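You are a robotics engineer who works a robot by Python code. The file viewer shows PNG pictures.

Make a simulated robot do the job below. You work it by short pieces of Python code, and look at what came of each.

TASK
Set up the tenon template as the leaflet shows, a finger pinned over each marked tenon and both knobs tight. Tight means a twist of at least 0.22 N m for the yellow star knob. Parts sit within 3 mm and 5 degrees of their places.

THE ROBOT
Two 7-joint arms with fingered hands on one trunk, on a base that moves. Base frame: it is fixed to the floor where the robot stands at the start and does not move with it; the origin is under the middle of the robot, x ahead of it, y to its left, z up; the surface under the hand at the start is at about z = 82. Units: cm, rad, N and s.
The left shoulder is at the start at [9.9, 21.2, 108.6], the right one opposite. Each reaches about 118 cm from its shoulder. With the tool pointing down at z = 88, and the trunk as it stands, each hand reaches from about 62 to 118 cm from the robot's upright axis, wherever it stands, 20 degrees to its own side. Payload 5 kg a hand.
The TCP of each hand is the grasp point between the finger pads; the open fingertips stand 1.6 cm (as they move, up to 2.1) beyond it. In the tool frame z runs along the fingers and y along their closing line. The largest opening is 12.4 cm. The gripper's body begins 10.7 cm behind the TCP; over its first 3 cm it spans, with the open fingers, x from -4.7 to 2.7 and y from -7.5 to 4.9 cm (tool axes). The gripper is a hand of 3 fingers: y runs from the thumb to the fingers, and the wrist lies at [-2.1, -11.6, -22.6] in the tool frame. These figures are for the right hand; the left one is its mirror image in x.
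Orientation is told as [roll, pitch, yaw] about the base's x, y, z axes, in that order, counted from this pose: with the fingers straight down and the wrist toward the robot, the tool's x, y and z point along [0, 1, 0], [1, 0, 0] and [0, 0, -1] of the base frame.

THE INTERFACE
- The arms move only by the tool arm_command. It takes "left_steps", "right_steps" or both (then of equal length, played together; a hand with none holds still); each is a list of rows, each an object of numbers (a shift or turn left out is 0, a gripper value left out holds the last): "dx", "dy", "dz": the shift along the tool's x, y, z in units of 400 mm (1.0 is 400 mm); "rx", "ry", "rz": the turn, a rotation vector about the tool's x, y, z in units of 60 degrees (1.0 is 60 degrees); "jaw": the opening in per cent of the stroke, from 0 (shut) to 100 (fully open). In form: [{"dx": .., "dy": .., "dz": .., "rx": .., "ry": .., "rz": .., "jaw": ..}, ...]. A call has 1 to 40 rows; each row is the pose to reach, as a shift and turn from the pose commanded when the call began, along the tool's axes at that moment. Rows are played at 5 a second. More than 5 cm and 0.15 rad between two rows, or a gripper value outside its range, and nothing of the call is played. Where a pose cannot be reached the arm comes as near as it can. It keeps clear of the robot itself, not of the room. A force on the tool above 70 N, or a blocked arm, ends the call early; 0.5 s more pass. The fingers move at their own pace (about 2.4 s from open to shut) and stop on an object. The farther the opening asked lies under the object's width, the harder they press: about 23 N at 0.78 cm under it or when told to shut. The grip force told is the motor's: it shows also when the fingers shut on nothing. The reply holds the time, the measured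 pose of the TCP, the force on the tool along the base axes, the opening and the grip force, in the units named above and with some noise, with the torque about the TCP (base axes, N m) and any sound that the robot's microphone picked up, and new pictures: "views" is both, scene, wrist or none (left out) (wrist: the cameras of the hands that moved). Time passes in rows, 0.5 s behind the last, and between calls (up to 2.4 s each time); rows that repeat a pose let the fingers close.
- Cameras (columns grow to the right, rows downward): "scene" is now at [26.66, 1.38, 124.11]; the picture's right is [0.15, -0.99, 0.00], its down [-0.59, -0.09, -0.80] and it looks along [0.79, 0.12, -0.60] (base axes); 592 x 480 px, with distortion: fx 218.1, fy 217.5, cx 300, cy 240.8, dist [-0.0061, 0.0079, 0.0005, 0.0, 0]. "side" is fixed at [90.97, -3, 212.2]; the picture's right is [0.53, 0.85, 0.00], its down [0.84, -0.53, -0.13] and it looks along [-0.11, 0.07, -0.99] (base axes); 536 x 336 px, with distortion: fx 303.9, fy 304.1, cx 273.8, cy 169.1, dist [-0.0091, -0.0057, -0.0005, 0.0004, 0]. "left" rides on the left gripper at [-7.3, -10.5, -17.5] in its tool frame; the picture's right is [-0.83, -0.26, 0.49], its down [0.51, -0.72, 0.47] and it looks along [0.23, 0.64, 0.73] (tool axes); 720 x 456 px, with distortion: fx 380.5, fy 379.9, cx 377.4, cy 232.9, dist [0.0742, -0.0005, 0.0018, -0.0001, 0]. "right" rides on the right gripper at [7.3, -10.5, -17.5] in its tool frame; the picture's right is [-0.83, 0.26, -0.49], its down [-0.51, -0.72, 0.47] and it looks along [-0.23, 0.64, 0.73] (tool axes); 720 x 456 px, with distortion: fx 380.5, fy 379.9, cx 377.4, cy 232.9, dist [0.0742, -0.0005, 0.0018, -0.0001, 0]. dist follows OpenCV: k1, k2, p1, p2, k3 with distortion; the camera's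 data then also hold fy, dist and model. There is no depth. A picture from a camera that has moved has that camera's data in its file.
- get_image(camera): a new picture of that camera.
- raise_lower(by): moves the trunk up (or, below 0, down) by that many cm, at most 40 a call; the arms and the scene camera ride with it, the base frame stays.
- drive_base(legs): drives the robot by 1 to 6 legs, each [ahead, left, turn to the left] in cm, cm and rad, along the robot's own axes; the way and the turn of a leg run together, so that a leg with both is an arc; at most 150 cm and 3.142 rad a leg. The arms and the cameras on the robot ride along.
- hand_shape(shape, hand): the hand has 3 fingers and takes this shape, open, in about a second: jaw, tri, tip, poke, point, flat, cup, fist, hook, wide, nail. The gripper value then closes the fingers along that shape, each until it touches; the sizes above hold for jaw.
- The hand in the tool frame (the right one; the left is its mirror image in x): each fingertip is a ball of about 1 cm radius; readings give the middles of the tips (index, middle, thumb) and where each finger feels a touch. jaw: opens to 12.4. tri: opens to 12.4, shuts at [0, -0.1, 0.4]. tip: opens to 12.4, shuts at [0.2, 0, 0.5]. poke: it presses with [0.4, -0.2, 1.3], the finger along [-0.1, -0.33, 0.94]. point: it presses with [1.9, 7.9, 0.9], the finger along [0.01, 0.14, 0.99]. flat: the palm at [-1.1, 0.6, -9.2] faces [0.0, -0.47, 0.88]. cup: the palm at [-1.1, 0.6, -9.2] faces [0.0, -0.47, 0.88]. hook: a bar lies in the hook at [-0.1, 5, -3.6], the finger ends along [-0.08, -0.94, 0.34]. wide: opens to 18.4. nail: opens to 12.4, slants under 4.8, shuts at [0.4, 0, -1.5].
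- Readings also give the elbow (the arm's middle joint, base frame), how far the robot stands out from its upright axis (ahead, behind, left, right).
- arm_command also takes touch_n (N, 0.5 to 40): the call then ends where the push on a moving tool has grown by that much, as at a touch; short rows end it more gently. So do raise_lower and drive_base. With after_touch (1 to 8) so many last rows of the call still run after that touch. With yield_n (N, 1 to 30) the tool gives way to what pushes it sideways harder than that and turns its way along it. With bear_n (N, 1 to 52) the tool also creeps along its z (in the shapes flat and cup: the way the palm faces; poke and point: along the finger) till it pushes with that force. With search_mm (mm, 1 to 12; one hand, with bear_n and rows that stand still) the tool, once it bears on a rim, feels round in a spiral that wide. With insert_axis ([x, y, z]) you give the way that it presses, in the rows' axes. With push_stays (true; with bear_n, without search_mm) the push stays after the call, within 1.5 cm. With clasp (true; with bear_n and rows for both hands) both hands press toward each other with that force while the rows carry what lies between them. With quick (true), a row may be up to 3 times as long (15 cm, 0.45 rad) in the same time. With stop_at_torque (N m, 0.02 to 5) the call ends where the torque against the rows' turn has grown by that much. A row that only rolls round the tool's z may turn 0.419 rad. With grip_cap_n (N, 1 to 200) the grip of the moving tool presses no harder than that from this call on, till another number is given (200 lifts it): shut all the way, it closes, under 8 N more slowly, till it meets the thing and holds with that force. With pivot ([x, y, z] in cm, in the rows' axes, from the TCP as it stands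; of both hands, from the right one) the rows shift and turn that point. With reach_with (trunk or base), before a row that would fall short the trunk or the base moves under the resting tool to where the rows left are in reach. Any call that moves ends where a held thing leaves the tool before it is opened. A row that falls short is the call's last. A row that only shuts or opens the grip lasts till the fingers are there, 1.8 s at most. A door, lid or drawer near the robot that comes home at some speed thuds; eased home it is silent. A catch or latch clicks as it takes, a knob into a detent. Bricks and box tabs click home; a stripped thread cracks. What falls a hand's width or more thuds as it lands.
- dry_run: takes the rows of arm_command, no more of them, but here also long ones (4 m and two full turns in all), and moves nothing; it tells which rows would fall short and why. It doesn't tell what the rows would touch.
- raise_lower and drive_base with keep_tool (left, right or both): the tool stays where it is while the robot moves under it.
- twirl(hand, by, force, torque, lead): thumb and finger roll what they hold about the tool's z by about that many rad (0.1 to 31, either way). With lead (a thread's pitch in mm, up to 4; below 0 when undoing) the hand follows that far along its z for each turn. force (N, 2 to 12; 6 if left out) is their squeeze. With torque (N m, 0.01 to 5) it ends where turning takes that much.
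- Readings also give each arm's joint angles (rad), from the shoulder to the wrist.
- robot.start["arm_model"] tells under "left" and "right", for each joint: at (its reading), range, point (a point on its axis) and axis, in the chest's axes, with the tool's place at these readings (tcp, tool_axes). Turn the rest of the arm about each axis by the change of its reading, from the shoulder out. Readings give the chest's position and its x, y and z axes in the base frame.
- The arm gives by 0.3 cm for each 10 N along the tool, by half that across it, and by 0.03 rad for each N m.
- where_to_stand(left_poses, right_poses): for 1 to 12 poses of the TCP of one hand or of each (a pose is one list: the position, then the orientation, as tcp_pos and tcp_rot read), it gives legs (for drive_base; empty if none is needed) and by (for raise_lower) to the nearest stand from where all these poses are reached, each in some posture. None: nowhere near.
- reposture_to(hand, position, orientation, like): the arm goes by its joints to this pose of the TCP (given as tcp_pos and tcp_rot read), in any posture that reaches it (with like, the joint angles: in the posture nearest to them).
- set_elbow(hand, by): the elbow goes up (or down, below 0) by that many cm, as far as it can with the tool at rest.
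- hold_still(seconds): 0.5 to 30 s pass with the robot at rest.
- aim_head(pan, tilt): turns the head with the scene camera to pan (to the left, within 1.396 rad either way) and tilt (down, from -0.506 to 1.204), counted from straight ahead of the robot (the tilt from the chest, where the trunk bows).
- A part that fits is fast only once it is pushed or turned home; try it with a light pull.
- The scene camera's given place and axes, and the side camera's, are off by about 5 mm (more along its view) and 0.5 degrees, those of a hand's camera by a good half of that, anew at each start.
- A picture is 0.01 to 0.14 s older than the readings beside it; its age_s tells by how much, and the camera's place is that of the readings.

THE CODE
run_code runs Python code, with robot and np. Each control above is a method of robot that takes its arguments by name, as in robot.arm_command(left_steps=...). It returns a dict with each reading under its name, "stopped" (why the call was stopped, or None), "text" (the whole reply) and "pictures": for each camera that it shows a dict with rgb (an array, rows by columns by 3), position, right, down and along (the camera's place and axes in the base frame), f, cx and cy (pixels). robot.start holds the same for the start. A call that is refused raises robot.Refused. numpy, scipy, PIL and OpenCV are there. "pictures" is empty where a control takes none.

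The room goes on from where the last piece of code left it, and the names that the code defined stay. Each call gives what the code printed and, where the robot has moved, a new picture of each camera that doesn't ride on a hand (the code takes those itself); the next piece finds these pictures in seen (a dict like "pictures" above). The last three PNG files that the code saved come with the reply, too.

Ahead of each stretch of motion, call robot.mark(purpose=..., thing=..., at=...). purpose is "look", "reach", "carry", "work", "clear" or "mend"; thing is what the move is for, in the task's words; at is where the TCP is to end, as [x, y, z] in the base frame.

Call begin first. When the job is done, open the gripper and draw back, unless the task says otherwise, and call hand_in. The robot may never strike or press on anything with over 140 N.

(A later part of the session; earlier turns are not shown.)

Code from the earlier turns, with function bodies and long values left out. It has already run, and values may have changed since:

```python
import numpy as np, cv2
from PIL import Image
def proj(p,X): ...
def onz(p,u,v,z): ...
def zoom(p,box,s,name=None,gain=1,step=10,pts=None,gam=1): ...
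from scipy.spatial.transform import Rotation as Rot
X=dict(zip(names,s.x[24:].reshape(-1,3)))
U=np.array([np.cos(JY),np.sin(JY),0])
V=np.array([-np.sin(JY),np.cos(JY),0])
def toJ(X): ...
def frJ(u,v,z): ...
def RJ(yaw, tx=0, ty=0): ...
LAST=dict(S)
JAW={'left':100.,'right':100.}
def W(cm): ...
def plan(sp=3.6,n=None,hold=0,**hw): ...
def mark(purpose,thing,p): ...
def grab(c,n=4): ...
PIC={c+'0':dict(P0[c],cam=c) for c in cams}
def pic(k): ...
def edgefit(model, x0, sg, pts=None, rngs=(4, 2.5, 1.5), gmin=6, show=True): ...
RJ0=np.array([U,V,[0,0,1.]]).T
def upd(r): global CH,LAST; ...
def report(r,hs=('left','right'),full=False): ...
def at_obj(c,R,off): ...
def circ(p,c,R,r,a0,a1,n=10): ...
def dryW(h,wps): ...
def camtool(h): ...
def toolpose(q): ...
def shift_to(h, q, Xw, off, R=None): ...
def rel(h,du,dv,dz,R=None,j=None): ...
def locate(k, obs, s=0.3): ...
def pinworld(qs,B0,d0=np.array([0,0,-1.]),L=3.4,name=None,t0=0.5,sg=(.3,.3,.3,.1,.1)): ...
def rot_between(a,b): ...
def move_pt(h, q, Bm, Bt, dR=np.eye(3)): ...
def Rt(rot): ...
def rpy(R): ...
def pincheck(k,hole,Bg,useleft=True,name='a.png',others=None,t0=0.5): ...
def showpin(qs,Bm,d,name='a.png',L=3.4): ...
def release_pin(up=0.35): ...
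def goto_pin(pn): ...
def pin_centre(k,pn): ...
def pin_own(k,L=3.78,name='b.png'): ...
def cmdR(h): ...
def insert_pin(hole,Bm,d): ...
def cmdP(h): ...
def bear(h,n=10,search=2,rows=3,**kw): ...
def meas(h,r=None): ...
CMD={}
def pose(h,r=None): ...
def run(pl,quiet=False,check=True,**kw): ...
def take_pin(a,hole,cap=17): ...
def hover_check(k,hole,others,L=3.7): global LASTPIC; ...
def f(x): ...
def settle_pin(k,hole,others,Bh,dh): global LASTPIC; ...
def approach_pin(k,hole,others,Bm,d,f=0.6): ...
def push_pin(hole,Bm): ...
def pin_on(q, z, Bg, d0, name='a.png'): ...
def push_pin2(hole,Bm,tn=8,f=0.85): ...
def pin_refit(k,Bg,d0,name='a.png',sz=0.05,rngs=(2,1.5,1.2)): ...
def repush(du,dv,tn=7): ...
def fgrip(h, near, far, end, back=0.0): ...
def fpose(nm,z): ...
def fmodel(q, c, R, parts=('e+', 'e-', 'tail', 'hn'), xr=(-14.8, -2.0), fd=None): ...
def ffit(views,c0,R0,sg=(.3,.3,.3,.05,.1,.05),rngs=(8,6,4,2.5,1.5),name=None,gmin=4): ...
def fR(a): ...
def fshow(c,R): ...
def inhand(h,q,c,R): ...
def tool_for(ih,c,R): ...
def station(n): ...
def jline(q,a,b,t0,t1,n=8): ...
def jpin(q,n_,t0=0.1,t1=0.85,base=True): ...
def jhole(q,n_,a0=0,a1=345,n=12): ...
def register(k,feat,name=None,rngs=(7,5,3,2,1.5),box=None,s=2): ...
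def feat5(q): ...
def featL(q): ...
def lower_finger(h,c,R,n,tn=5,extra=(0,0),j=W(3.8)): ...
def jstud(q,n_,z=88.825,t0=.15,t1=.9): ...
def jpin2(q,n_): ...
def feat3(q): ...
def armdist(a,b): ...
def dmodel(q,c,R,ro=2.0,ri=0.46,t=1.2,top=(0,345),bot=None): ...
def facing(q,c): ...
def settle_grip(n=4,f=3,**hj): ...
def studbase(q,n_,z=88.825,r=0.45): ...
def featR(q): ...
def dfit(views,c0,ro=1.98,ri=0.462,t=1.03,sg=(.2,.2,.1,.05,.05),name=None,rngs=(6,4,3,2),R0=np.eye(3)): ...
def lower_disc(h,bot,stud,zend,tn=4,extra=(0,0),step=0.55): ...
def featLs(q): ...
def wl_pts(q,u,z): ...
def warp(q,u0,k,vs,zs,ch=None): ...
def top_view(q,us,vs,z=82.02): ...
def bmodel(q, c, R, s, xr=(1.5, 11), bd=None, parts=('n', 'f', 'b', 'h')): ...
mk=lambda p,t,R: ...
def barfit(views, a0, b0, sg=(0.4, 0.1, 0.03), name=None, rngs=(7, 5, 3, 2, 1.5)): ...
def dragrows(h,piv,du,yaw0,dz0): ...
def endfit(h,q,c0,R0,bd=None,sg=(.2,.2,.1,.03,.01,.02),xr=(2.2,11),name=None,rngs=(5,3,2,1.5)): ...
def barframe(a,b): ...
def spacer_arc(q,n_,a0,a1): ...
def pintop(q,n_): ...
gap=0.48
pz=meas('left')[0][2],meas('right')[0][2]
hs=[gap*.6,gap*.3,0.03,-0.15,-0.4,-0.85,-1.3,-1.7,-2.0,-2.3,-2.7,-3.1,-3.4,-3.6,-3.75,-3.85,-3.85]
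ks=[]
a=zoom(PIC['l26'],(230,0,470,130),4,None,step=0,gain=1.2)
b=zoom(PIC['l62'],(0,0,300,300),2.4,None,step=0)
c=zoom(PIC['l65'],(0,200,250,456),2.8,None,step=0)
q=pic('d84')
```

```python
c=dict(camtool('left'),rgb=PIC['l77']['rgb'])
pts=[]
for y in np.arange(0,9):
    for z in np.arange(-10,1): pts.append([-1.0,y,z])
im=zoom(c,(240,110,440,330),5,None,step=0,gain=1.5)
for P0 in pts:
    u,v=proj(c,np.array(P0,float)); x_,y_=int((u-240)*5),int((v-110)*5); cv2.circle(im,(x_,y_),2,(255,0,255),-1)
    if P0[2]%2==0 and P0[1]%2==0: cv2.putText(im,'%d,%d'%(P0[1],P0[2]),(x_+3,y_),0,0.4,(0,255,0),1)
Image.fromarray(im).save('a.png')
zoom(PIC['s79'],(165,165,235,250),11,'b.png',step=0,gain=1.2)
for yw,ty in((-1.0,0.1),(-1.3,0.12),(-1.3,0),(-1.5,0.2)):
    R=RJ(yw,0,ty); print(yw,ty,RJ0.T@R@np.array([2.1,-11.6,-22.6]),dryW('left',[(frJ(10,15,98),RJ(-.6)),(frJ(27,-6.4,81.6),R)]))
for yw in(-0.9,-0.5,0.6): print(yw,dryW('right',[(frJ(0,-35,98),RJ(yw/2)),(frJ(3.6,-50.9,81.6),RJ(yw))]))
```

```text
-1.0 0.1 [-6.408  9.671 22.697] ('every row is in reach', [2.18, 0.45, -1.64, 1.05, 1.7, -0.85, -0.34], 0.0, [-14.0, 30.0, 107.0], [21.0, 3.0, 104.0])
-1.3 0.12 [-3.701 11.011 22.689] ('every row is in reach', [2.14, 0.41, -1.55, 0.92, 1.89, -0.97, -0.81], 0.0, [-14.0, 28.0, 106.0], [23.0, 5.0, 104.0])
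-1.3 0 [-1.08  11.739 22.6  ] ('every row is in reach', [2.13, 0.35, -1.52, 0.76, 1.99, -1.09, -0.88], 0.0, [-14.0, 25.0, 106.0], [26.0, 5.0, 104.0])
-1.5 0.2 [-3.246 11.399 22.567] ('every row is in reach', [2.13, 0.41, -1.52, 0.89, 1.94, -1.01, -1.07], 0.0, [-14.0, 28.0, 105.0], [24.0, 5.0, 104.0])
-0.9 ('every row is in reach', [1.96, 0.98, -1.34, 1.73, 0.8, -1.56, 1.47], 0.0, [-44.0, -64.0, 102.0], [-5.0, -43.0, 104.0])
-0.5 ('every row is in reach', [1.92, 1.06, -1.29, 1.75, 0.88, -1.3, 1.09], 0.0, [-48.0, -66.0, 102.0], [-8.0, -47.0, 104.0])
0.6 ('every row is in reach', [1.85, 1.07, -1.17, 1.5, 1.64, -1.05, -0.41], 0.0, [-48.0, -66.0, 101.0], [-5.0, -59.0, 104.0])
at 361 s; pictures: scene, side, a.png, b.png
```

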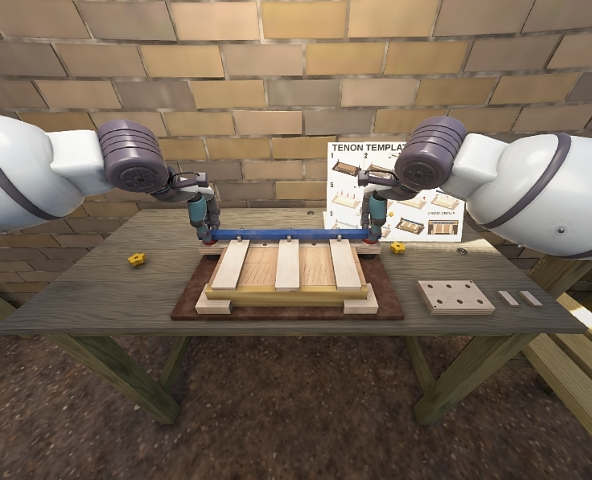

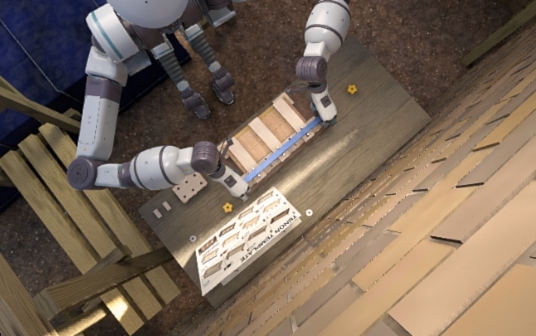

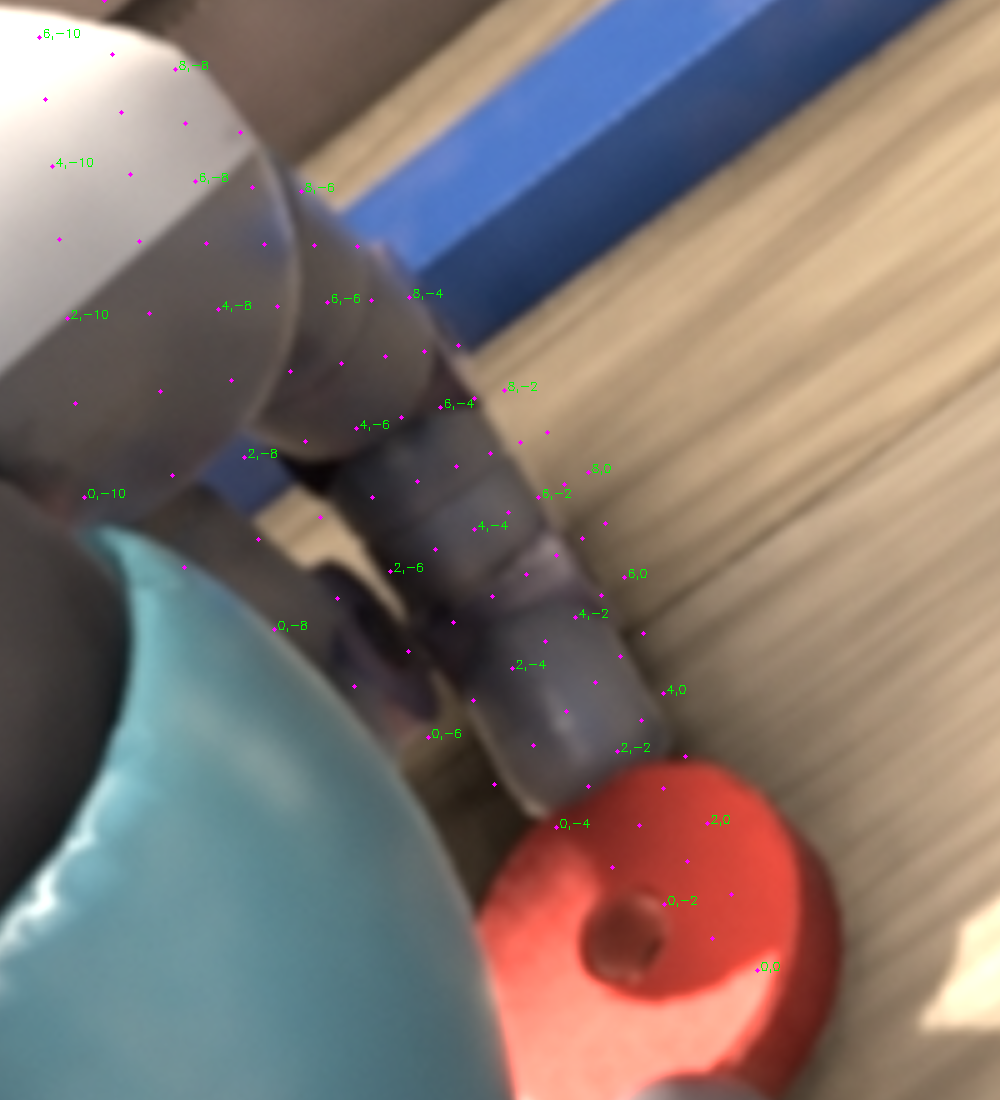

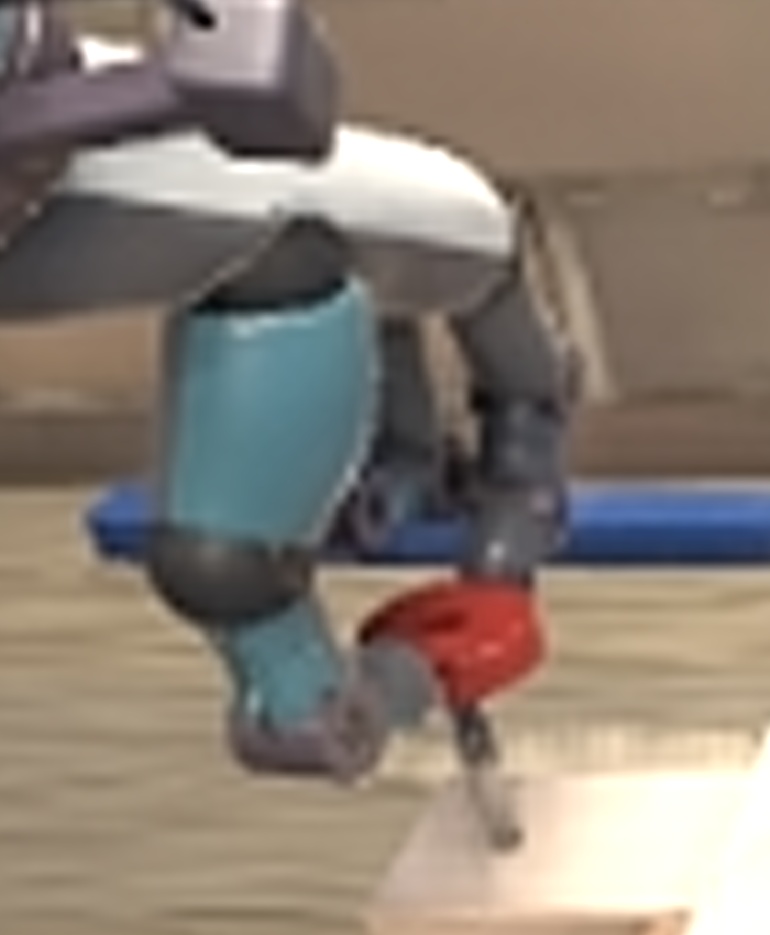

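```python
pL,RL=pose('left'); pR,RR=pose('right'); mark('clear','blue bar',pR+[0,0,6])
run({'left':[(pL+[0,0,.15],RL,W(3.4))]*2,'right':[(pR+[0,0,.15],RR,W(3.4))]*2},quiet=True); print(LAST['left_fingertips'],LAST['right_fingertips'],LAST['left_contact_force'],LAST['right_contact_force'])
pL,RL=pose('left'); pR,RR=pose('right')
run(plan(sp=3.2,left=[(pL+[0,0,3.5],RL),(frJ(4,19,98),RJ(-0.2),W(7))],right=[(pR+[0,0,3.5],RR),(frJ(-0.5,-26,98),RJ(-0.15),W(7))]),quiet=True)
for h in('left','right'): upd(robot.hand_shape(shape='nail',hand=h)); JAW[h]=100
CMD.clear(); report(LAST)
def nspheres(h,g=2.9):
    s=-1 if h=='left' else 1; z=-1.5 if g<3.6 else min(0.4,-1.5+(g-3.6)*0.6)
    L=[('itip',.4,g,z,1.1),('idip',.8,g+1.3,-3.2,1.2),('ipip',1.0,max(5.6,g*.55+3.9),-5,1.2),('mpip',-1.9,4,-5,1.3),('mcp1',1.2,3.4,-9.8,1.8),('mcp2',-2,3.4,-9.8,1.8),('ttip',.3,-g-.1,z,1.1),('tip',0,-g*.5-4,-3.2,1.5),('tmcp',0,-g*.3-4.8,-7.5,1.9),('tbase',0,-5.2,-11.5,2.4),('cam',7.3,-10.5,-17.5,2.5),('wrist',-2.1,-11.6,-22.6,6.5)]
    return [(n_,np.array([s*x,y,z]),r_) for n_,x,y,z,r_ in L]
def nclear(h,p,R,g=2.9):
    w=[];l=[]
    for n_,c,r_ in nspheres(h,g):
        j=toJ(p+R@c); w.append((round(float(31.6-j[0]-r_),1),n_))
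        u,v,z=j; dv=max(v+11.0,-53.2-v,0); u0=8.6+(v+11)*0.0225; s=np.clip((u-u0)*0.5+(z-82.3)*0.866,0,30.4); dp=np.hypot(u-u0-0.5*s,z-82.3-0.866*s)
        l.append((round(float(np.hypot(dv,dp)-r_),1),n_))
    return min(w),min(l)
RWL=RJ(-1.3,0,0.1); RWR=RJ(-1.0)
NAIL={'left':np.array([-0.3,0,-0.5]),'right':np.array([0.3,0,-0.5])}
gL=at_obj(X['washF']+[0,0,2.6],RWL,NAIL['left']); gR=at_obj(X['washR']+[0,0,2.6],RWR,NAIL['right'])
wl=[(frJ(15,10,96),RJ(-0.8,0,0.06),W(4.0)),(frJ(24.5,-0.5,90),RWL),(gL+[0,0,1.8]+V*.6-U*.3,RWL),(gL,RWL)]
wr=[(frJ(0,-40,95),RJ(-0.6),W(4.0)),(gR+[0,0,4]-U*.6+V*1,RWR),(gR,RWR)]
PL=plan(sp=3.4,left=wl,right=wr,hold=2); n=len(PL['left'])
for h in PL: PL[h]=[(p,R,W(4.0)) for p,R,j in PL[h]]
for h in PL: print(h,[nclear(h,p,R,max(2.9,7-0.52*i)) for i,(p,R,j) in enumerate(PL[h])][4:])
```

```text
[[-0.88, 2.03, 0.5], [1.43, 2.09, 0.49], [-0.19, -2.15, 0.39]] [[0.98, 2.0, 0.62], [-1.64, 1.93, 0.52], [-0.04, -2.3, 0.29]] [0.5, -0.1, 0.1] [0.5, -0.3, 0.2]
left J [ 3.98 18.97 97.98] yaw,tx,ty [-0.198  0.002  0.003] F [0.9, -0.1, 0.2] T [-0.02, -0.04, 0.0] gap 11.89 grip 0.0
   q [2.553, 1.162, -1.719, 2.009, 1.297, -1.222, 0.852] elbJ [-34.  58. 115.] tips [[-0.02, 7.16, 0.31], [1.35, -0.47, -5.61], [0.05, -7.2, 0.15]] touch None
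right J [ -0.51 -26.13  97.91] yaw,tx,ty [-0.154 -0.002  0.002] F [-1.0, 0.5, 1.1] T [0.02, 0.0, 0.0] gap 11.48 grip 0.1
   q [2.14, 0.833, -1.223, 1.991, 1.068, -1.574, 1.084] elbJ [-37. -61. 107.] tips [[0.03, 6.87, 0.45], [-1.28, -0.39, -5.4], [0.02, -7.19, 0.25]] touch None
t 365.7
left [((14.5, 'ipip'), (19.0, 'ipip')), ((13.0, 'mcp2'), (16.6, 'ipip')), ((11.1, 'mcp2'), (14.2, 'ipip')), ((9.5, 'mcp2'), (12.3, 'ipip')), ((8.0, 'mpip'), (10.6, 'ipip')), ((6.6, 'mcp2'), (8.9, 'ipip')), ((5.1, 'mcp2'), (7.6, 'mcp1')), ((3.6, 'mcp2'), (6.1, 'mcp1')), ((2.3, 'mcp2'), (5.4, 'mcp1')), ((1.3, 'mpip'), (5.7, 'mcp1')), ((0.8, 'mcp2'), (6.7, 'mcp1')), ((0.6, 'mcp2'), (7.3, 'mcp1')), ((0.6, 'mcp2'), (7.6, 'mcp1')), ((0.6, 'mcp2'), (7.6, 'mcp1')), ((0.6, 'mcp2'), (7.6, 'mcp1'))]
right [((24.3, 'ipip'), (9.7, 'idip')), ((24.6, 'ipip'), (9.7, 'idip')), ((24.8, 'ipip'), (9.8, 'idip')), ((25.1, 'ipip'), (9.7, 'idip')), ((25.1, 'ipip'), (9.3, 'ipip')), ((24.9, 'ipip'), (8.6, 'ipip')), ((24.6, 'ipip'), (7.8, 'idip')), ((24.3, 'ipip'), (6.7, 'idip')), ((23.9, 'ipip'), (5.4, 'idip')), ((23.5, 'ipip'), (4.2, 'idip')), ((23.3, 'ipip'), (3.4, 'idip')), ((23.2, 'ipip'), (2.9, 'idip')), ((23.2, 'ipip'), (2.7, 'idip')), ((23.2, 'ipip'), (2.7, 'idip')), ((23.2, 'ipip'), (2.7, 'idip'))]
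at 366 s; pictures: scene, side
```

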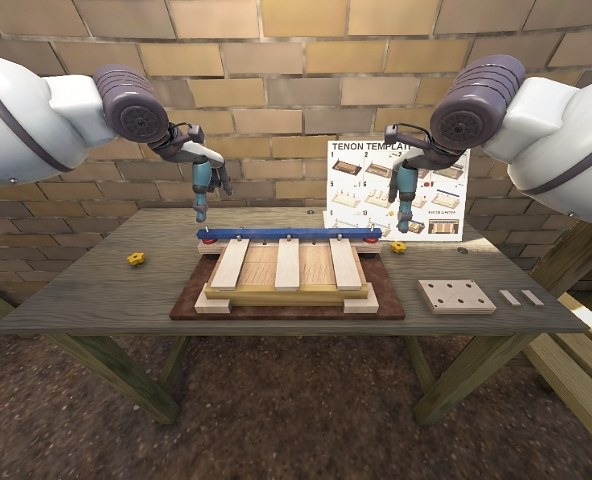

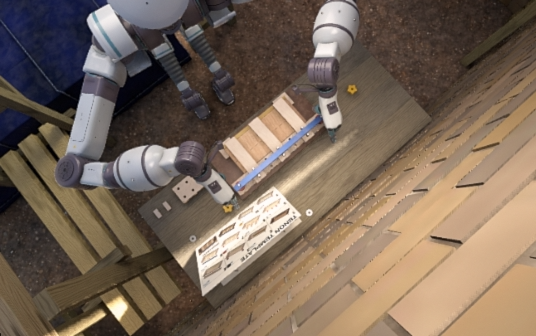

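```python
gL2=gL-0.6*U
wl=[(frJ(15,10,96),RJ(-0.8,0,0.06)),(frJ(24,-0.5,90),RWL),(gL2+[0,0,1.8]+V*.6-U*.3,RWL),(gL2,RWL)]
PL=plan(sp=3.4,left=wl,right=wr,hold=2)
for h in PL: PL[h]=[(p,R,W(4.0)) for p,R,j in PL[h]]
mark('reach','washer',gR-[0,0,2.6]); run(PL)
PIC['l90']=grab('left'); PIC['r90']=grab('right')
Image.fromarray(np.hstack([zoom(PIC['l90'],(300,220,480,400),4.2,None,step=0,gain=1.3,pts=proj(pic('l90'),X['washF'])),zoom(PIC['r90'],(275,220,455,400),4.2,None,step=0,gain=1.3,pts=proj(pic('r90'),X['washR']))])).save('a.png')
PIC['d90']=grab('side',8); zoom(PIC['d90'],(270,165,350,240),10,'b.png',step=0)
```

```text
left J [26.77 -6.3  84.31] yaw,tx,ty [-1.303 -0.     0.099] F [-0.11, 0.09, -0.2] T [0.01, 0.01, -0.01] gap 4.02 grip 0.0
   q [2.176, 0.415, -1.548, 0.913, 1.913, -1.016, -0.801] elbJ [-14.  28. 107.] tips [[-0.35, 3.06, -1.55], [1.35, -0.47, -5.61], [-0.35, -3.03, -1.69]] touch None
right J [  3.34 -51.16  84.21] yaw,tx,ty [-0.996  0.002  0.002] F [0.1, -0.1, 0.02] T [0.02, 0.02, -0.01] gap 4.11 grip 0.0
   q [1.986, 0.969, -1.311, 1.728, 0.813, -1.656, 1.529] elbJ [-43. -64. 103.] tips [[0.32, 2.9, -1.49], [-1.31, -0.4, -5.71], [0.29, -3.11, -1.73]] touch None
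t 369.9
at 370 s; pictures: scene, side, a.png, b.png
```

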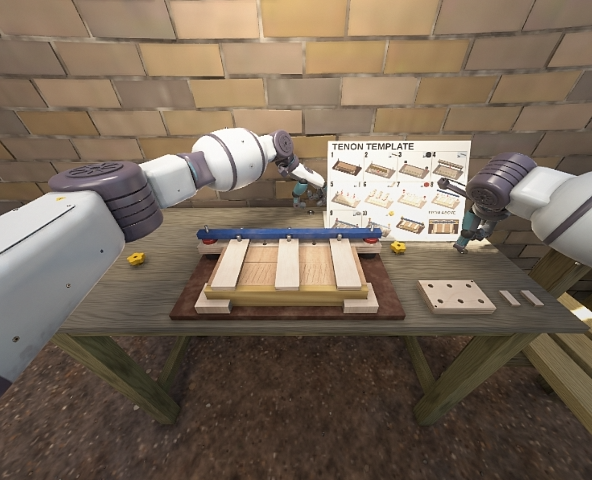

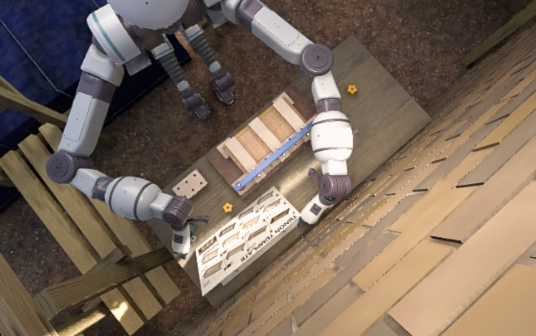

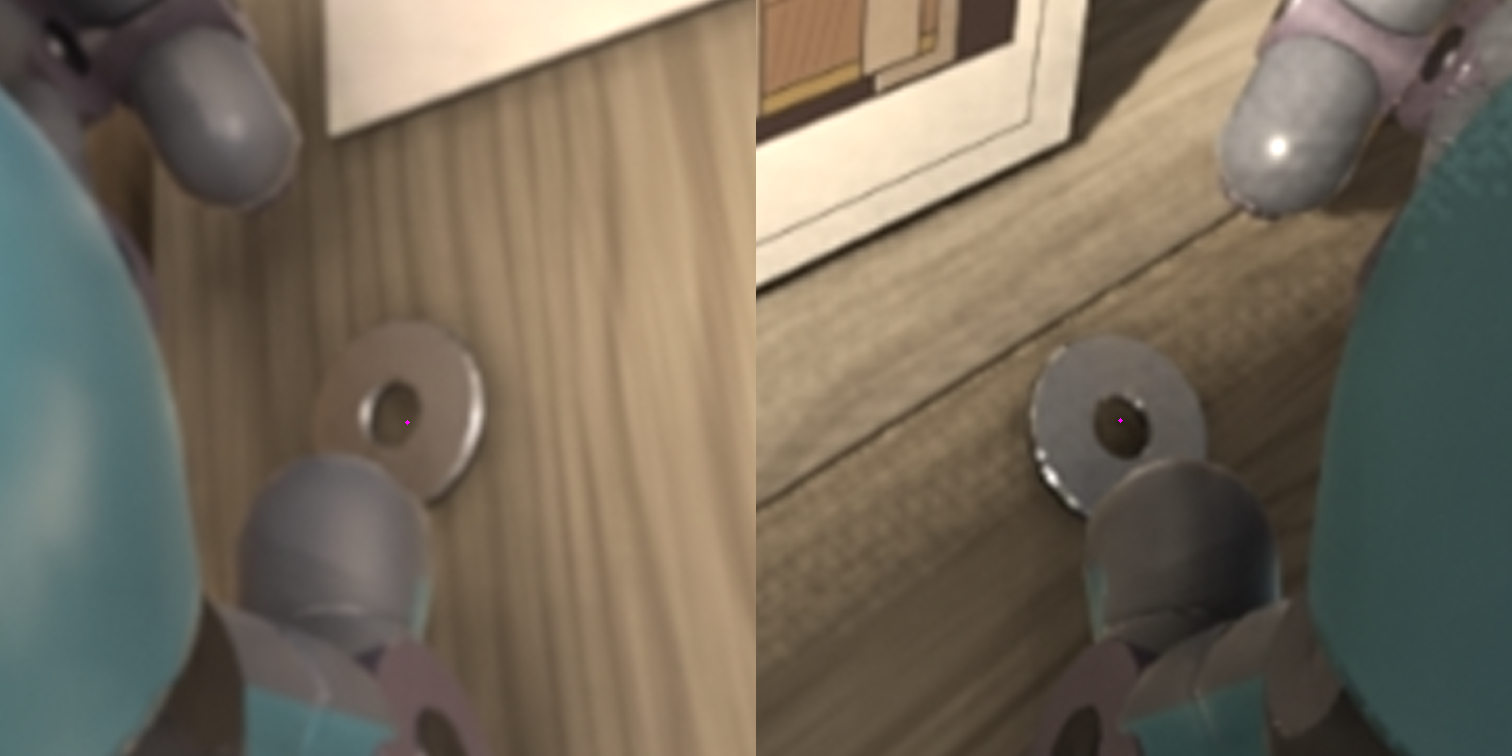

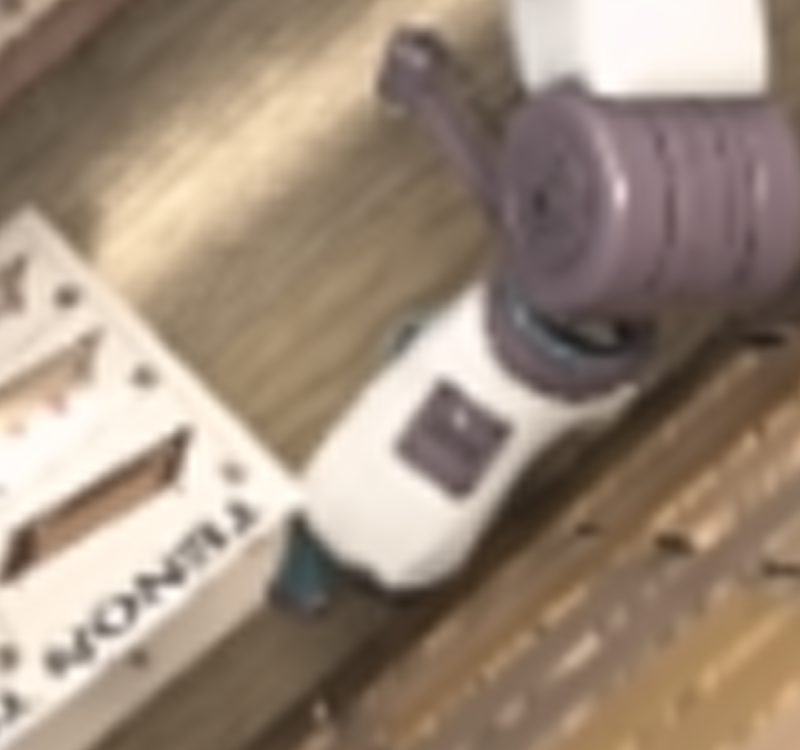

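```python
def wfit(q,c0,arcs,ro=1.4,ri=0.44,sg=(.3,.3,.01,.003,.003,.05,.04),name=None,R0=np.eye(3),rngs=(5,3,2,1.5)):
    def m(x):
        c=c0+x[:3]; Rf=Rot.from_rotvec([x[3],x[4],0]).as_matrix()@R0@facing(q,c0)
        return [circ(q,c,Rf,ro+x[5],*np.radians(a),8) for a in arcs]+[circ(q,c,Rf,ri+x[6],0,2*np.pi*11/12,12)]
    x=edgefit(m,np.zeros(7),sg,rngs=rngs,gmin=3); c=c0+x[:3]; Rr=Rot.from_rotvec([x[3],x[4],0]).as_matrix()@R0
    uv=np.round(proj(q,c)); im=zoom(q,np.r_[uv-40,uv+40],8,name,step=0,gain=1.3,pts=np.vstack([proj(q,Xs) for q_,Xs,ds in m(x)]))
    print('washer',toJ(c),'n',RJ0.T@Rr[:,2],'r',ro+x[5],ri+x[6]); return c,Rr,im
wF,_,i1=wfit(pic('l90'),onz(pic('l90'),300+396/4.2,220+413/4.2,82.2),[(0,110),(110,220)])
wR,_,i2=wfit(pic('r90'),onz(pic('r90'),275+(1120-756)/4.2,220+425/4.2,82.2),[(-110,0),(-220,-110)])
Image.fromarray(np.hstack([i1,i2])).save('b.png')
tL=shift_to('left',pic('l90'),wF,[-0.38,0.0,-0.65])[0]; tR=shift_to('right',pic('r90'),wR,[0.33,-0.08,-0.65])[0]; print(toJ(tL),toJ(tR),nclear('left',tL,RWL))
pL,RL=pose('left'); pR,RR=pose('right')
mk=lambda p,t,R:[(np.r_[(p+(t-p)*a)[:2],p[2]+(t[2]+0.3-p[2])*b],R,W(4.0)) for a,b in((.3,.12),(.7,.35),(.95,.6),(1,.82),(1,.96),(1,1))]
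r=run({'left':mk(pL,tL,RL),'right':mk(pR,tR,RR)},touch_n=5)
if not r.get('stopped'):
    r=upd(robot.arm_command(left_steps=[{}]*6,right_steps=[{}]*6,bear_n=3)); CMD.clear(); report(dict(LAST,**r))
PIC['l91']=grab('left'); PIC['r91']=grab('right')
Image.fromarray(np.hstack([zoom(PIC['l91'],(300,220,480,400),4.2,None,step=0,gain=1.3),zoom(PIC['r91'],(275,220,455,400),4.2,None,step=0,gain=1.3)])).save('a.png')
```

```text
res [('le', -0.04), ('le', -0.05), ('le', 0.12)]
washer [27.207 -6.619 82.2  ] n [-0.001 -0.     1.   ] r 1.398701369513363 0.438179510325088
res [('ri', -0.08), ('ri', -0.04), ('ri', 0.05)]
washer [  3.478 -50.893  82.2  ] n [0. 0. 1.] r 1.4018109442888707 0.44633281809584596
[27.349 -6.51  81.655] [  3.205 -51.364  81.607] ((0.5, 'mpip'), (8.9, 'mcp1'))
left J [27.51 -6.58 81.95] yaw,tx,ty [-1.303 -0.     0.099] F [0.6, 0.5, 0.2] T [-0.01, 0.0, 0.03] gap 4.02 grip 0.1
   q [2.145, 0.393, -1.534, 0.869, 1.906, -1.005, -0.833] elbJ [-14.  28. 106.] tips [[-0.35, 3.06, -1.55], [1.35, -0.47, -5.61], [-0.33, -3.03, -1.54]] touch None
right J [  3.3  -51.39  81.79] yaw,tx,ty [-0.996  0.002  0.002] F [0.4, 0.1, -0.5] T [0.01, -0.02, 0.02] gap 4.11 grip 0.1
   q [1.951, 0.972, -1.314, 1.724, 0.792, -1.627, 1.539] elbJ [-43. -64. 102.] tips [[0.32, 2.9, -1.49], [-1.31, -0.4, -5.71], [0.29, -3.11, -1.73]] touch None
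t 371.7
left J [27.32 -6.6  81.61] yaw,tx,ty [-1.3   -0.002  0.099] F [0.66, 0.22, 1.32] T [-0.08, -0.01, 0.05] gap 4.04 grip 0.0
   q [2.138, 0.393, -1.531, 0.867, 1.902, -1.0, -0.836] elbJ [-14.  27. 105.] tips [[-0.35, 3.06, -1.55], [1.35, -0.47, -5.61], [-0.33, -3.03, -1.54]] touch [[-0.92, 2.56, -0.52], None, None]
right J [  3.37 -51.4   81.42] yaw,tx,ty [-0.995 -0.003  0.007] F [0.38, -0.09, 1.79] T [-0.08, -0.08, 0.0] gap 4.1 grip 0.1
   q [1.944, 0.972, -1.314, 1.724, 0.784, -1.621, 1.545] elbJ [-44. -64. 102.] tips [[0.32, 2.9, -1.49], [-1.31, -0.4, -5.71], [0.29, -3.11, -1.73]] touch [[0.84, 2.46, -0.47], None, None]
t 373.1
at 373 s; pictures: scene, side, b.png, a.png
```

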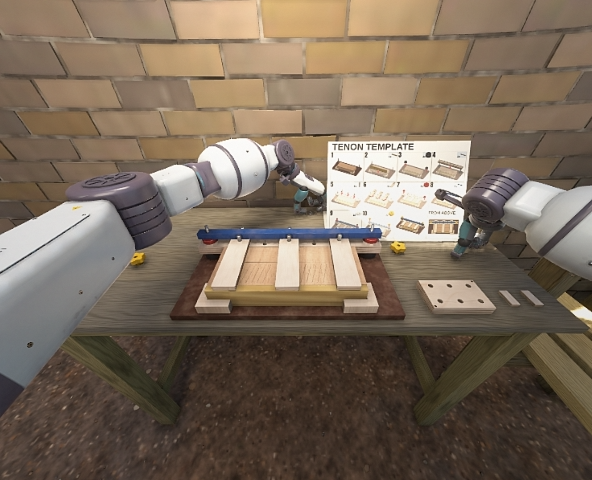

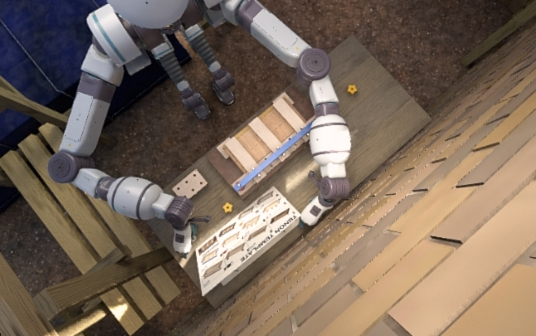

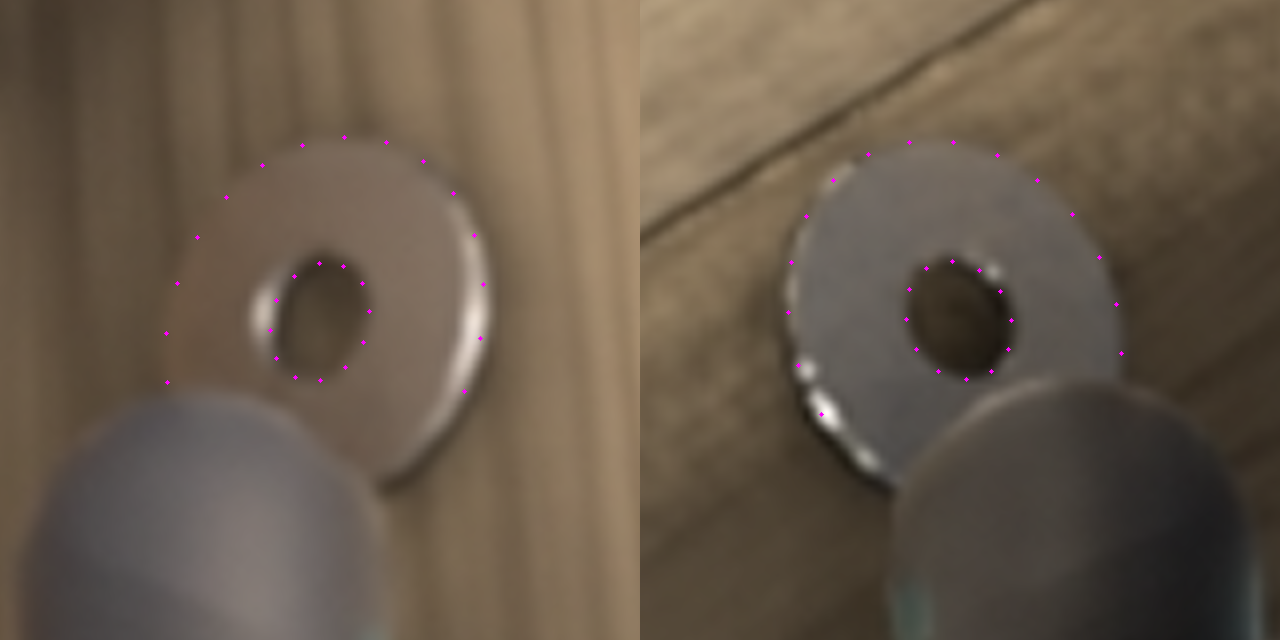

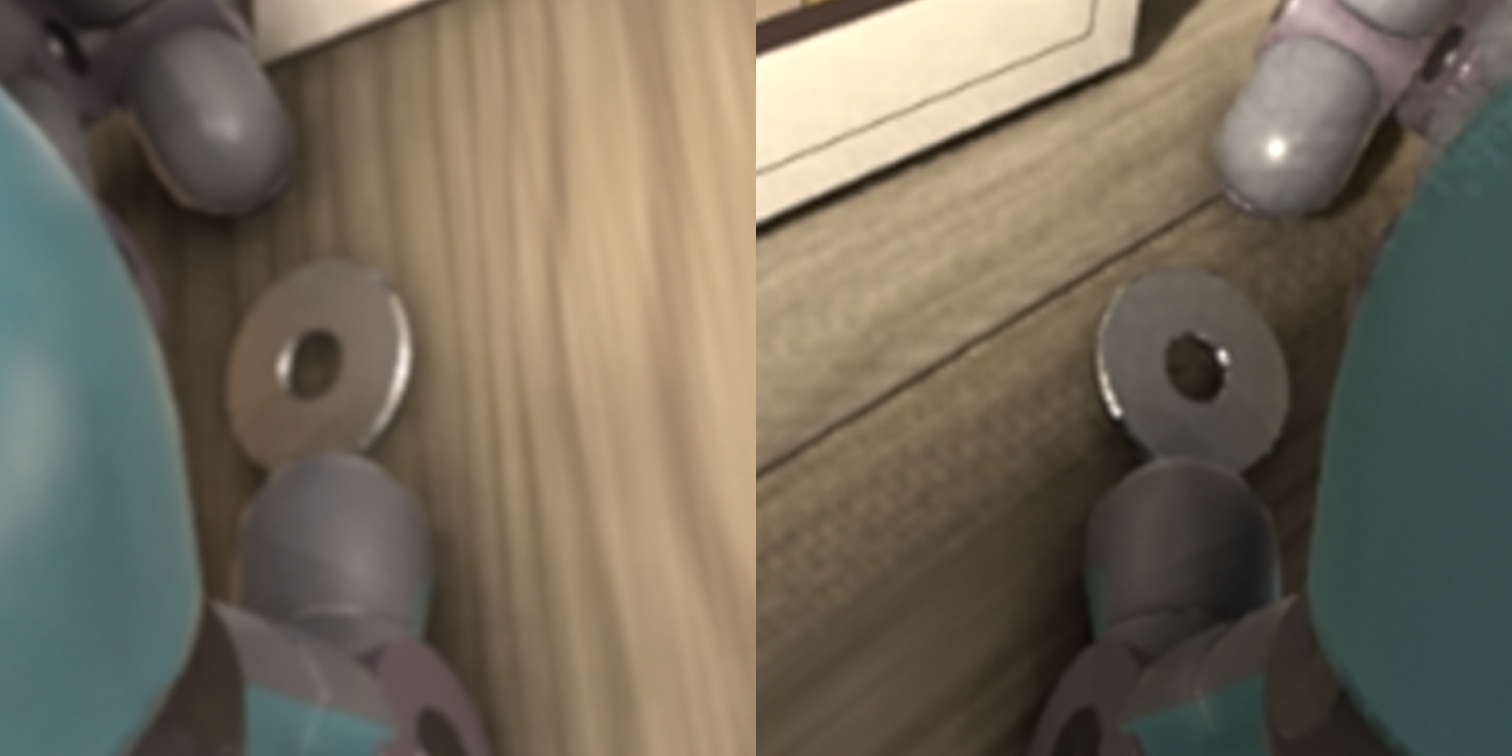

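```python
rows=[{'rx':-0.012/(np.pi/3)}]+[{'rx':-0.025/(np.pi/3)}]*4
r=upd(robot.arm_command(left_steps=rows,right_steps=rows,bear_n=3)); CMD.clear(); report(dict(LAST,**r))
```

```text
left J [27.45 -6.56 81.5 ] yaw,tx,ty [-1.301 -0.027  0.102] F [-0.37, -1.33, 3.15] T [-0.05, 0.0, -0.01] gap 3.97 grip 0.1
   q [2.128, 0.405, -1.515, 0.883, 1.908, -0.983, -0.843] elbJ [-14.  28. 105.] tips [[-0.35, 3.06, -1.55], [1.35, -0.47, -5.61], [-0.33, -3.03, -1.54]] touch [[-0.87, 2.56, -0.37], None, None]
right J [  3.32 -51.36  81.44] yaw,tx,ty [-1.001 -0.029 -0.002] F [1.0, -0.44, 3.12] T [0.0, -0.05, 0.0] gap 4.01 grip 0.1
   q [1.944, 0.969, -1.319, 1.733, 0.759, -1.635, 1.555] elbJ [-44. -64. 102.] tips [[0.32, 3.03, -1.43], [-1.31, -0.4, -5.71], [0.29, -3.11, -1.73]] touch [[0.73, 2.5, -0.44], None, None]
t 374.6
at 375 s; pictures: scene, side
```

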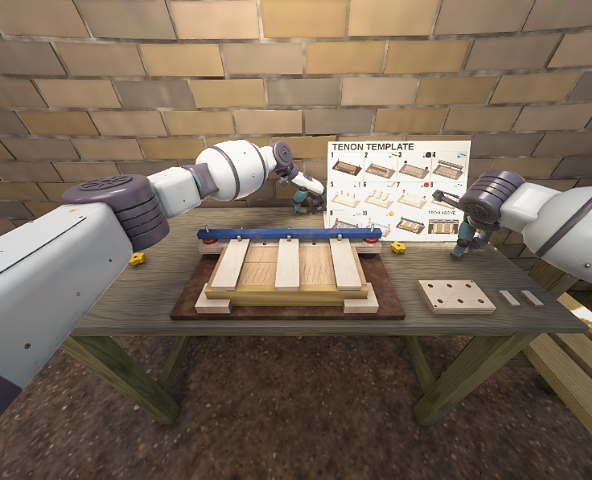

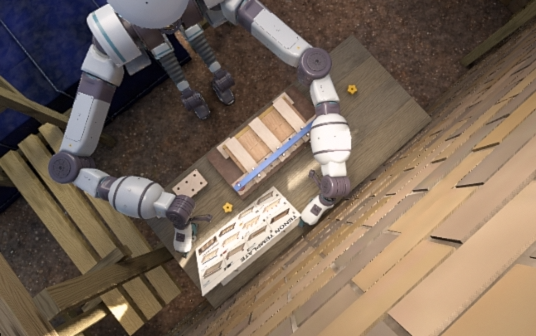

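```python
rows=[{'rx':-0.012/(np.pi/3)}]+[{'rx':-0.025/(np.pi/3)}]*3
r=upd(robot.arm_command(left_steps=rows,right_steps=rows,bear_n=3)); CMD.clear(); report(dict(LAST,**r))
PIC['l92']=grab('left'); PIC['r92']=grab('right')
for h,k,w,arcs in(('left','l92',wF,[(0,110),(110,220)]),('right','r92',wR,[(-110,0),(-220,-110)])):
    q=pic(k); pc,Rc_=toolpose(q); w=w.copy(); w[2]=(pc+Rc_@np.array([0,2.5,-0.45]))[2]+0.2; c,_,im=wfit(q,w,arcs); print(Rc_.T@(c-pc))
```

```text
left J [27.39 -6.48 81.62] yaw,tx,ty [-1.302 -0.049  0.101] F [-0.12, 0.2, 3.53] T [0.01, 0.03, -0.03] gap 3.94 grip 0.0
   q [2.117, 0.415, -1.501, 0.894, 1.915, -0.972, -0.85] elbJ [-14.  29. 105.] tips [[-0.25, 2.99, -1.38], [1.35, -0.47, -5.61], [-0.3, -3.01, -1.65]] touch [[-0.75, 2.65, -0.5], None, [-0.46, -3.16, -0.61]]
right J [  3.24 -51.42  81.52] yaw,tx,ty [-1.    -0.045  0.006] F [0.55, 0.19, 3.42] T [0.07, 0.08, -0.06] gap 4.08 grip 0.0
   q [1.941, 0.972, -1.323, 1.747, 0.738, -1.634, 1.569] elbJ [-43. -64. 101.] tips [[0.34, 3.01, -1.45], [-1.31, -0.4, -5.71], [0.29, -3.11, -1.73]] touch [None, None, [0.33, -3.15, -0.65]]
t 375.5
res [('le', -0.07), ('le', -0.1), ('le', 0.22)]
washer [27.185 -6.566 82.313] n [-0.001  0.     1.   ] r 1.3964943980654638 0.4272780099775624
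[-0.371 -0.035 -0.817]
res [('ri', -0.06), ('ri', -0.15), ('ri', 0.12)]
washer [  3.525 -50.904  82.235] n [ 0. -0.  1.] r 1.400769732598613 0.4380144853485284
[ 0.413 -0.056 -0.767]
at 376 s; pictures: scene, side
```

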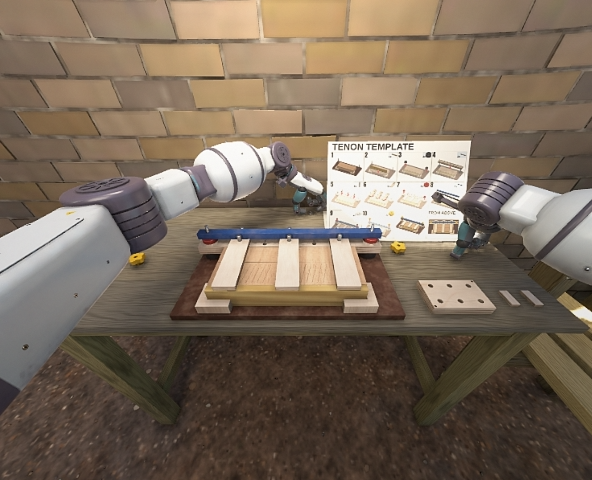

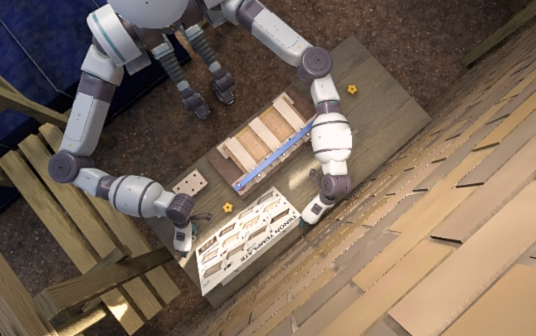

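```python
r=upd(robot.arm_command(left_steps=[{'jaw':0}]*3,right_steps=[{'jaw':0,'rx':0.006/(np.pi/3)}]*3,bear_n=3,grip_cap_n=5)); CMD.clear(); JAW['left']=JAW['right']=0.; report(dict(LAST,**r))
PIC['l93']=grab('left'); PIC['r93']=grab('right')
Image.fromarray(np.hstack([zoom(PIC['l93'],(320,240,440,370),6,None,step=0,gain=1.3),zoom(PIC['r93'],(315,240,435,370),6,None,step=0,gain=1.3)])).save('a.png')
```

```text
left J [27.54 -6.49 81.64] yaw,tx,ty [-1.302 -0.051  0.099] F [-0.16, 0.16, 2.27] T [0.01, 0.02, 0.01] gap 2.1 grip 2.2
   q [2.119, 0.414, -1.501, 0.89, 1.916, -0.972, -0.85] elbJ [-14.  28. 105.] tips [[-0.53, 1.69, -1.38], [1.35, -0.47, -5.61], [-0.31, -2.3, -1.63]] touch [[-0.59, 1.22, -0.5], None, [-0.75, -1.83, -0.62]]
right J [  3.23 -51.45  81.55] yaw,tx,ty [-1.002 -0.042 -0.002] F [-0.48, 0.82, 1.79] T [0.04, 0.0, -0.04] gap 2.06 grip 2.9
   q [1.943, 0.97, -1.323, 1.742, 0.742, -1.639, 1.562] elbJ [-43. -64. 102.] tips [[0.56, 1.85, -1.38], [-1.31, -0.4, -5.71], [0.24, -2.34, -1.65]] touch [[0.07, 1.08, -0.6], None, [0.09, -1.77, -0.61]]
t 376.6
at 377 s; pictures: scene, side, a.png
```

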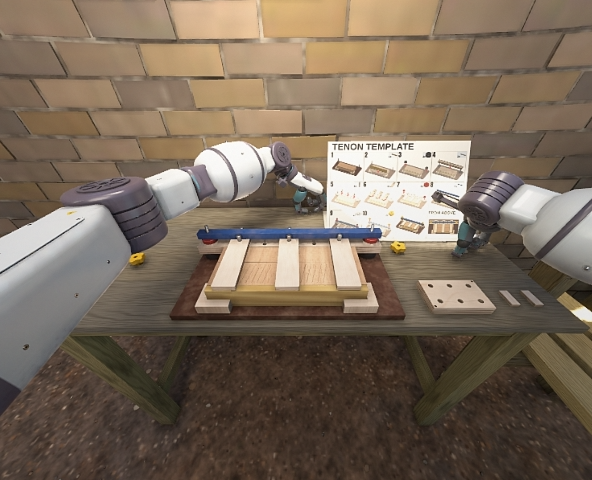

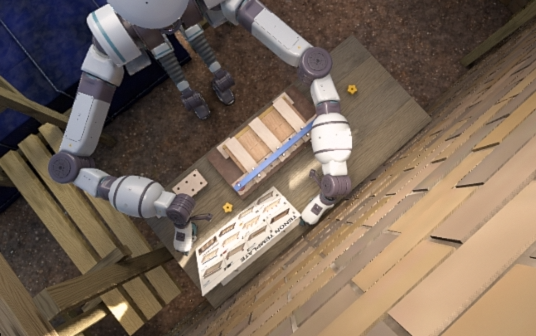

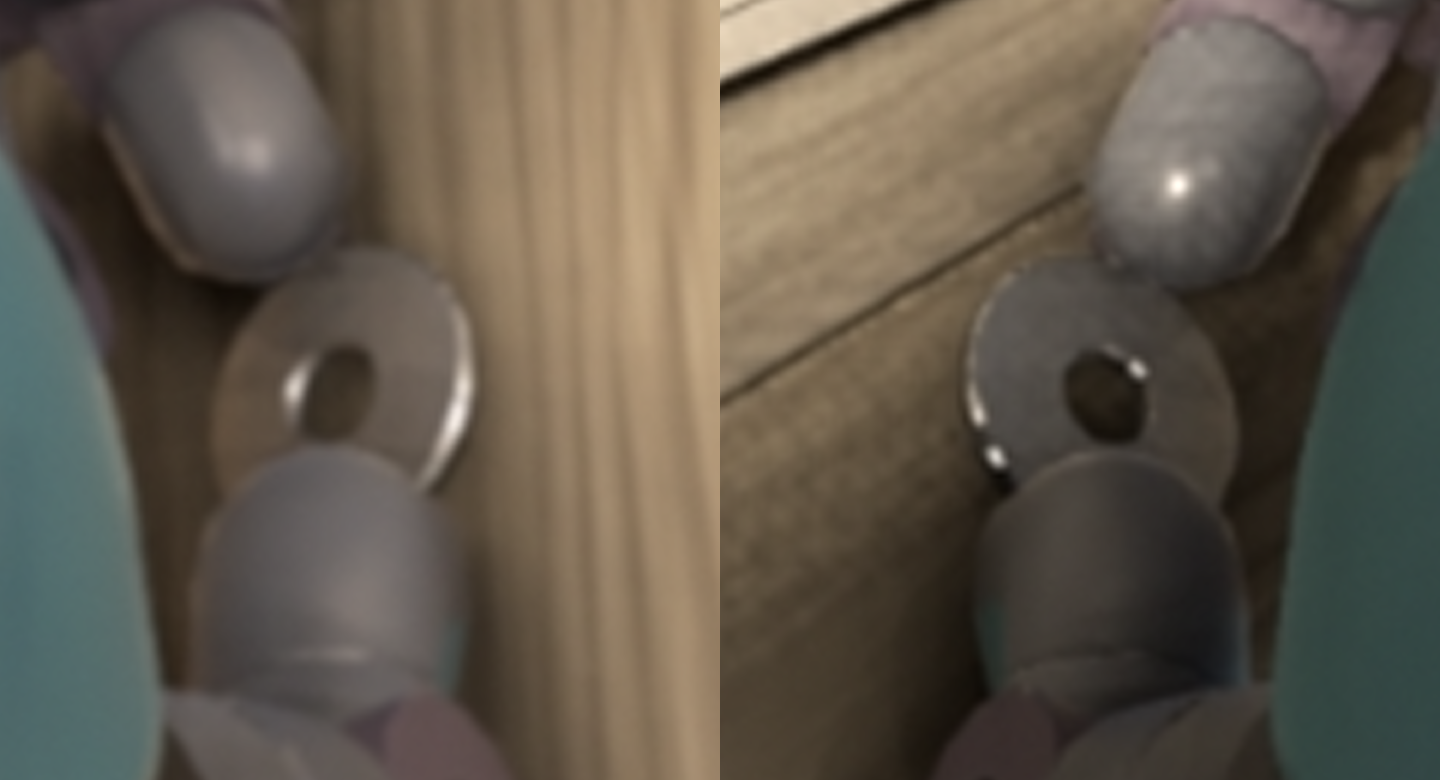

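```python
pL,RL=pose('left'); pR,RR=pose('right'); mark('carry','washer',frJ(0.3,-21.3,91.4))
zs=(0.3,0.9,1.6,2.0,2.0,2.0)
run({'left':[(pL+[0,0,z],RL,0.) for z in zs],'right':[(pR+[0,0,z],RR,0.) for z in zs]})
PIC['l94']=grab('left'); PIC['r94']=grab('right')
Image.fromarray(np.hstack([zoom(PIC['l94'],(320,240,440,370),6,None,step=0,gain=1.3),zoom(PIC['r94'],(315,240,435,370),6,None,step=0,gain=1.3)])).save('a.png')
```

```text
left J [27.38 -6.38 83.57] yaw,tx,ty [-1.302 -0.051  0.099] F [0.07, 0.55, 0.2] T [-0.01, -0.03, 0.02] gap 1.73 grip 4.9
   q [2.136, 0.419, -1.491, 0.901, 1.909, -0.993, -0.834] elbJ [-14.  29. 105.] tips [[-0.53, 1.69, -1.38], [1.19, -0.45, -6.77], [-0.31, -2.3, -1.63]] touch [[-0.23, 1.11, -0.48], None, [-0.55, -1.52, -0.63]]
right J [  3.22 -51.53  83.42] yaw,tx,ty [-1.    -0.046 -0.001] F [0.08, -0.15, 0.19] T [0.01, -0.06, -0.01] gap 1.73 grip 5.2
   q [1.958, 0.974, -1.304, 1.749, 0.754, -1.66, 1.546] elbJ [-44. -64. 102.] tips [[0.47, 1.66, -1.54], [-1.37, -0.5, -6.81], [0.24, -2.34, -1.65]] touch [[0.11, 0.99, -0.59], None, [-0.1, -1.58, -0.44]]
t 378.0
at 378 s; pictures: scene, side, a.png
```

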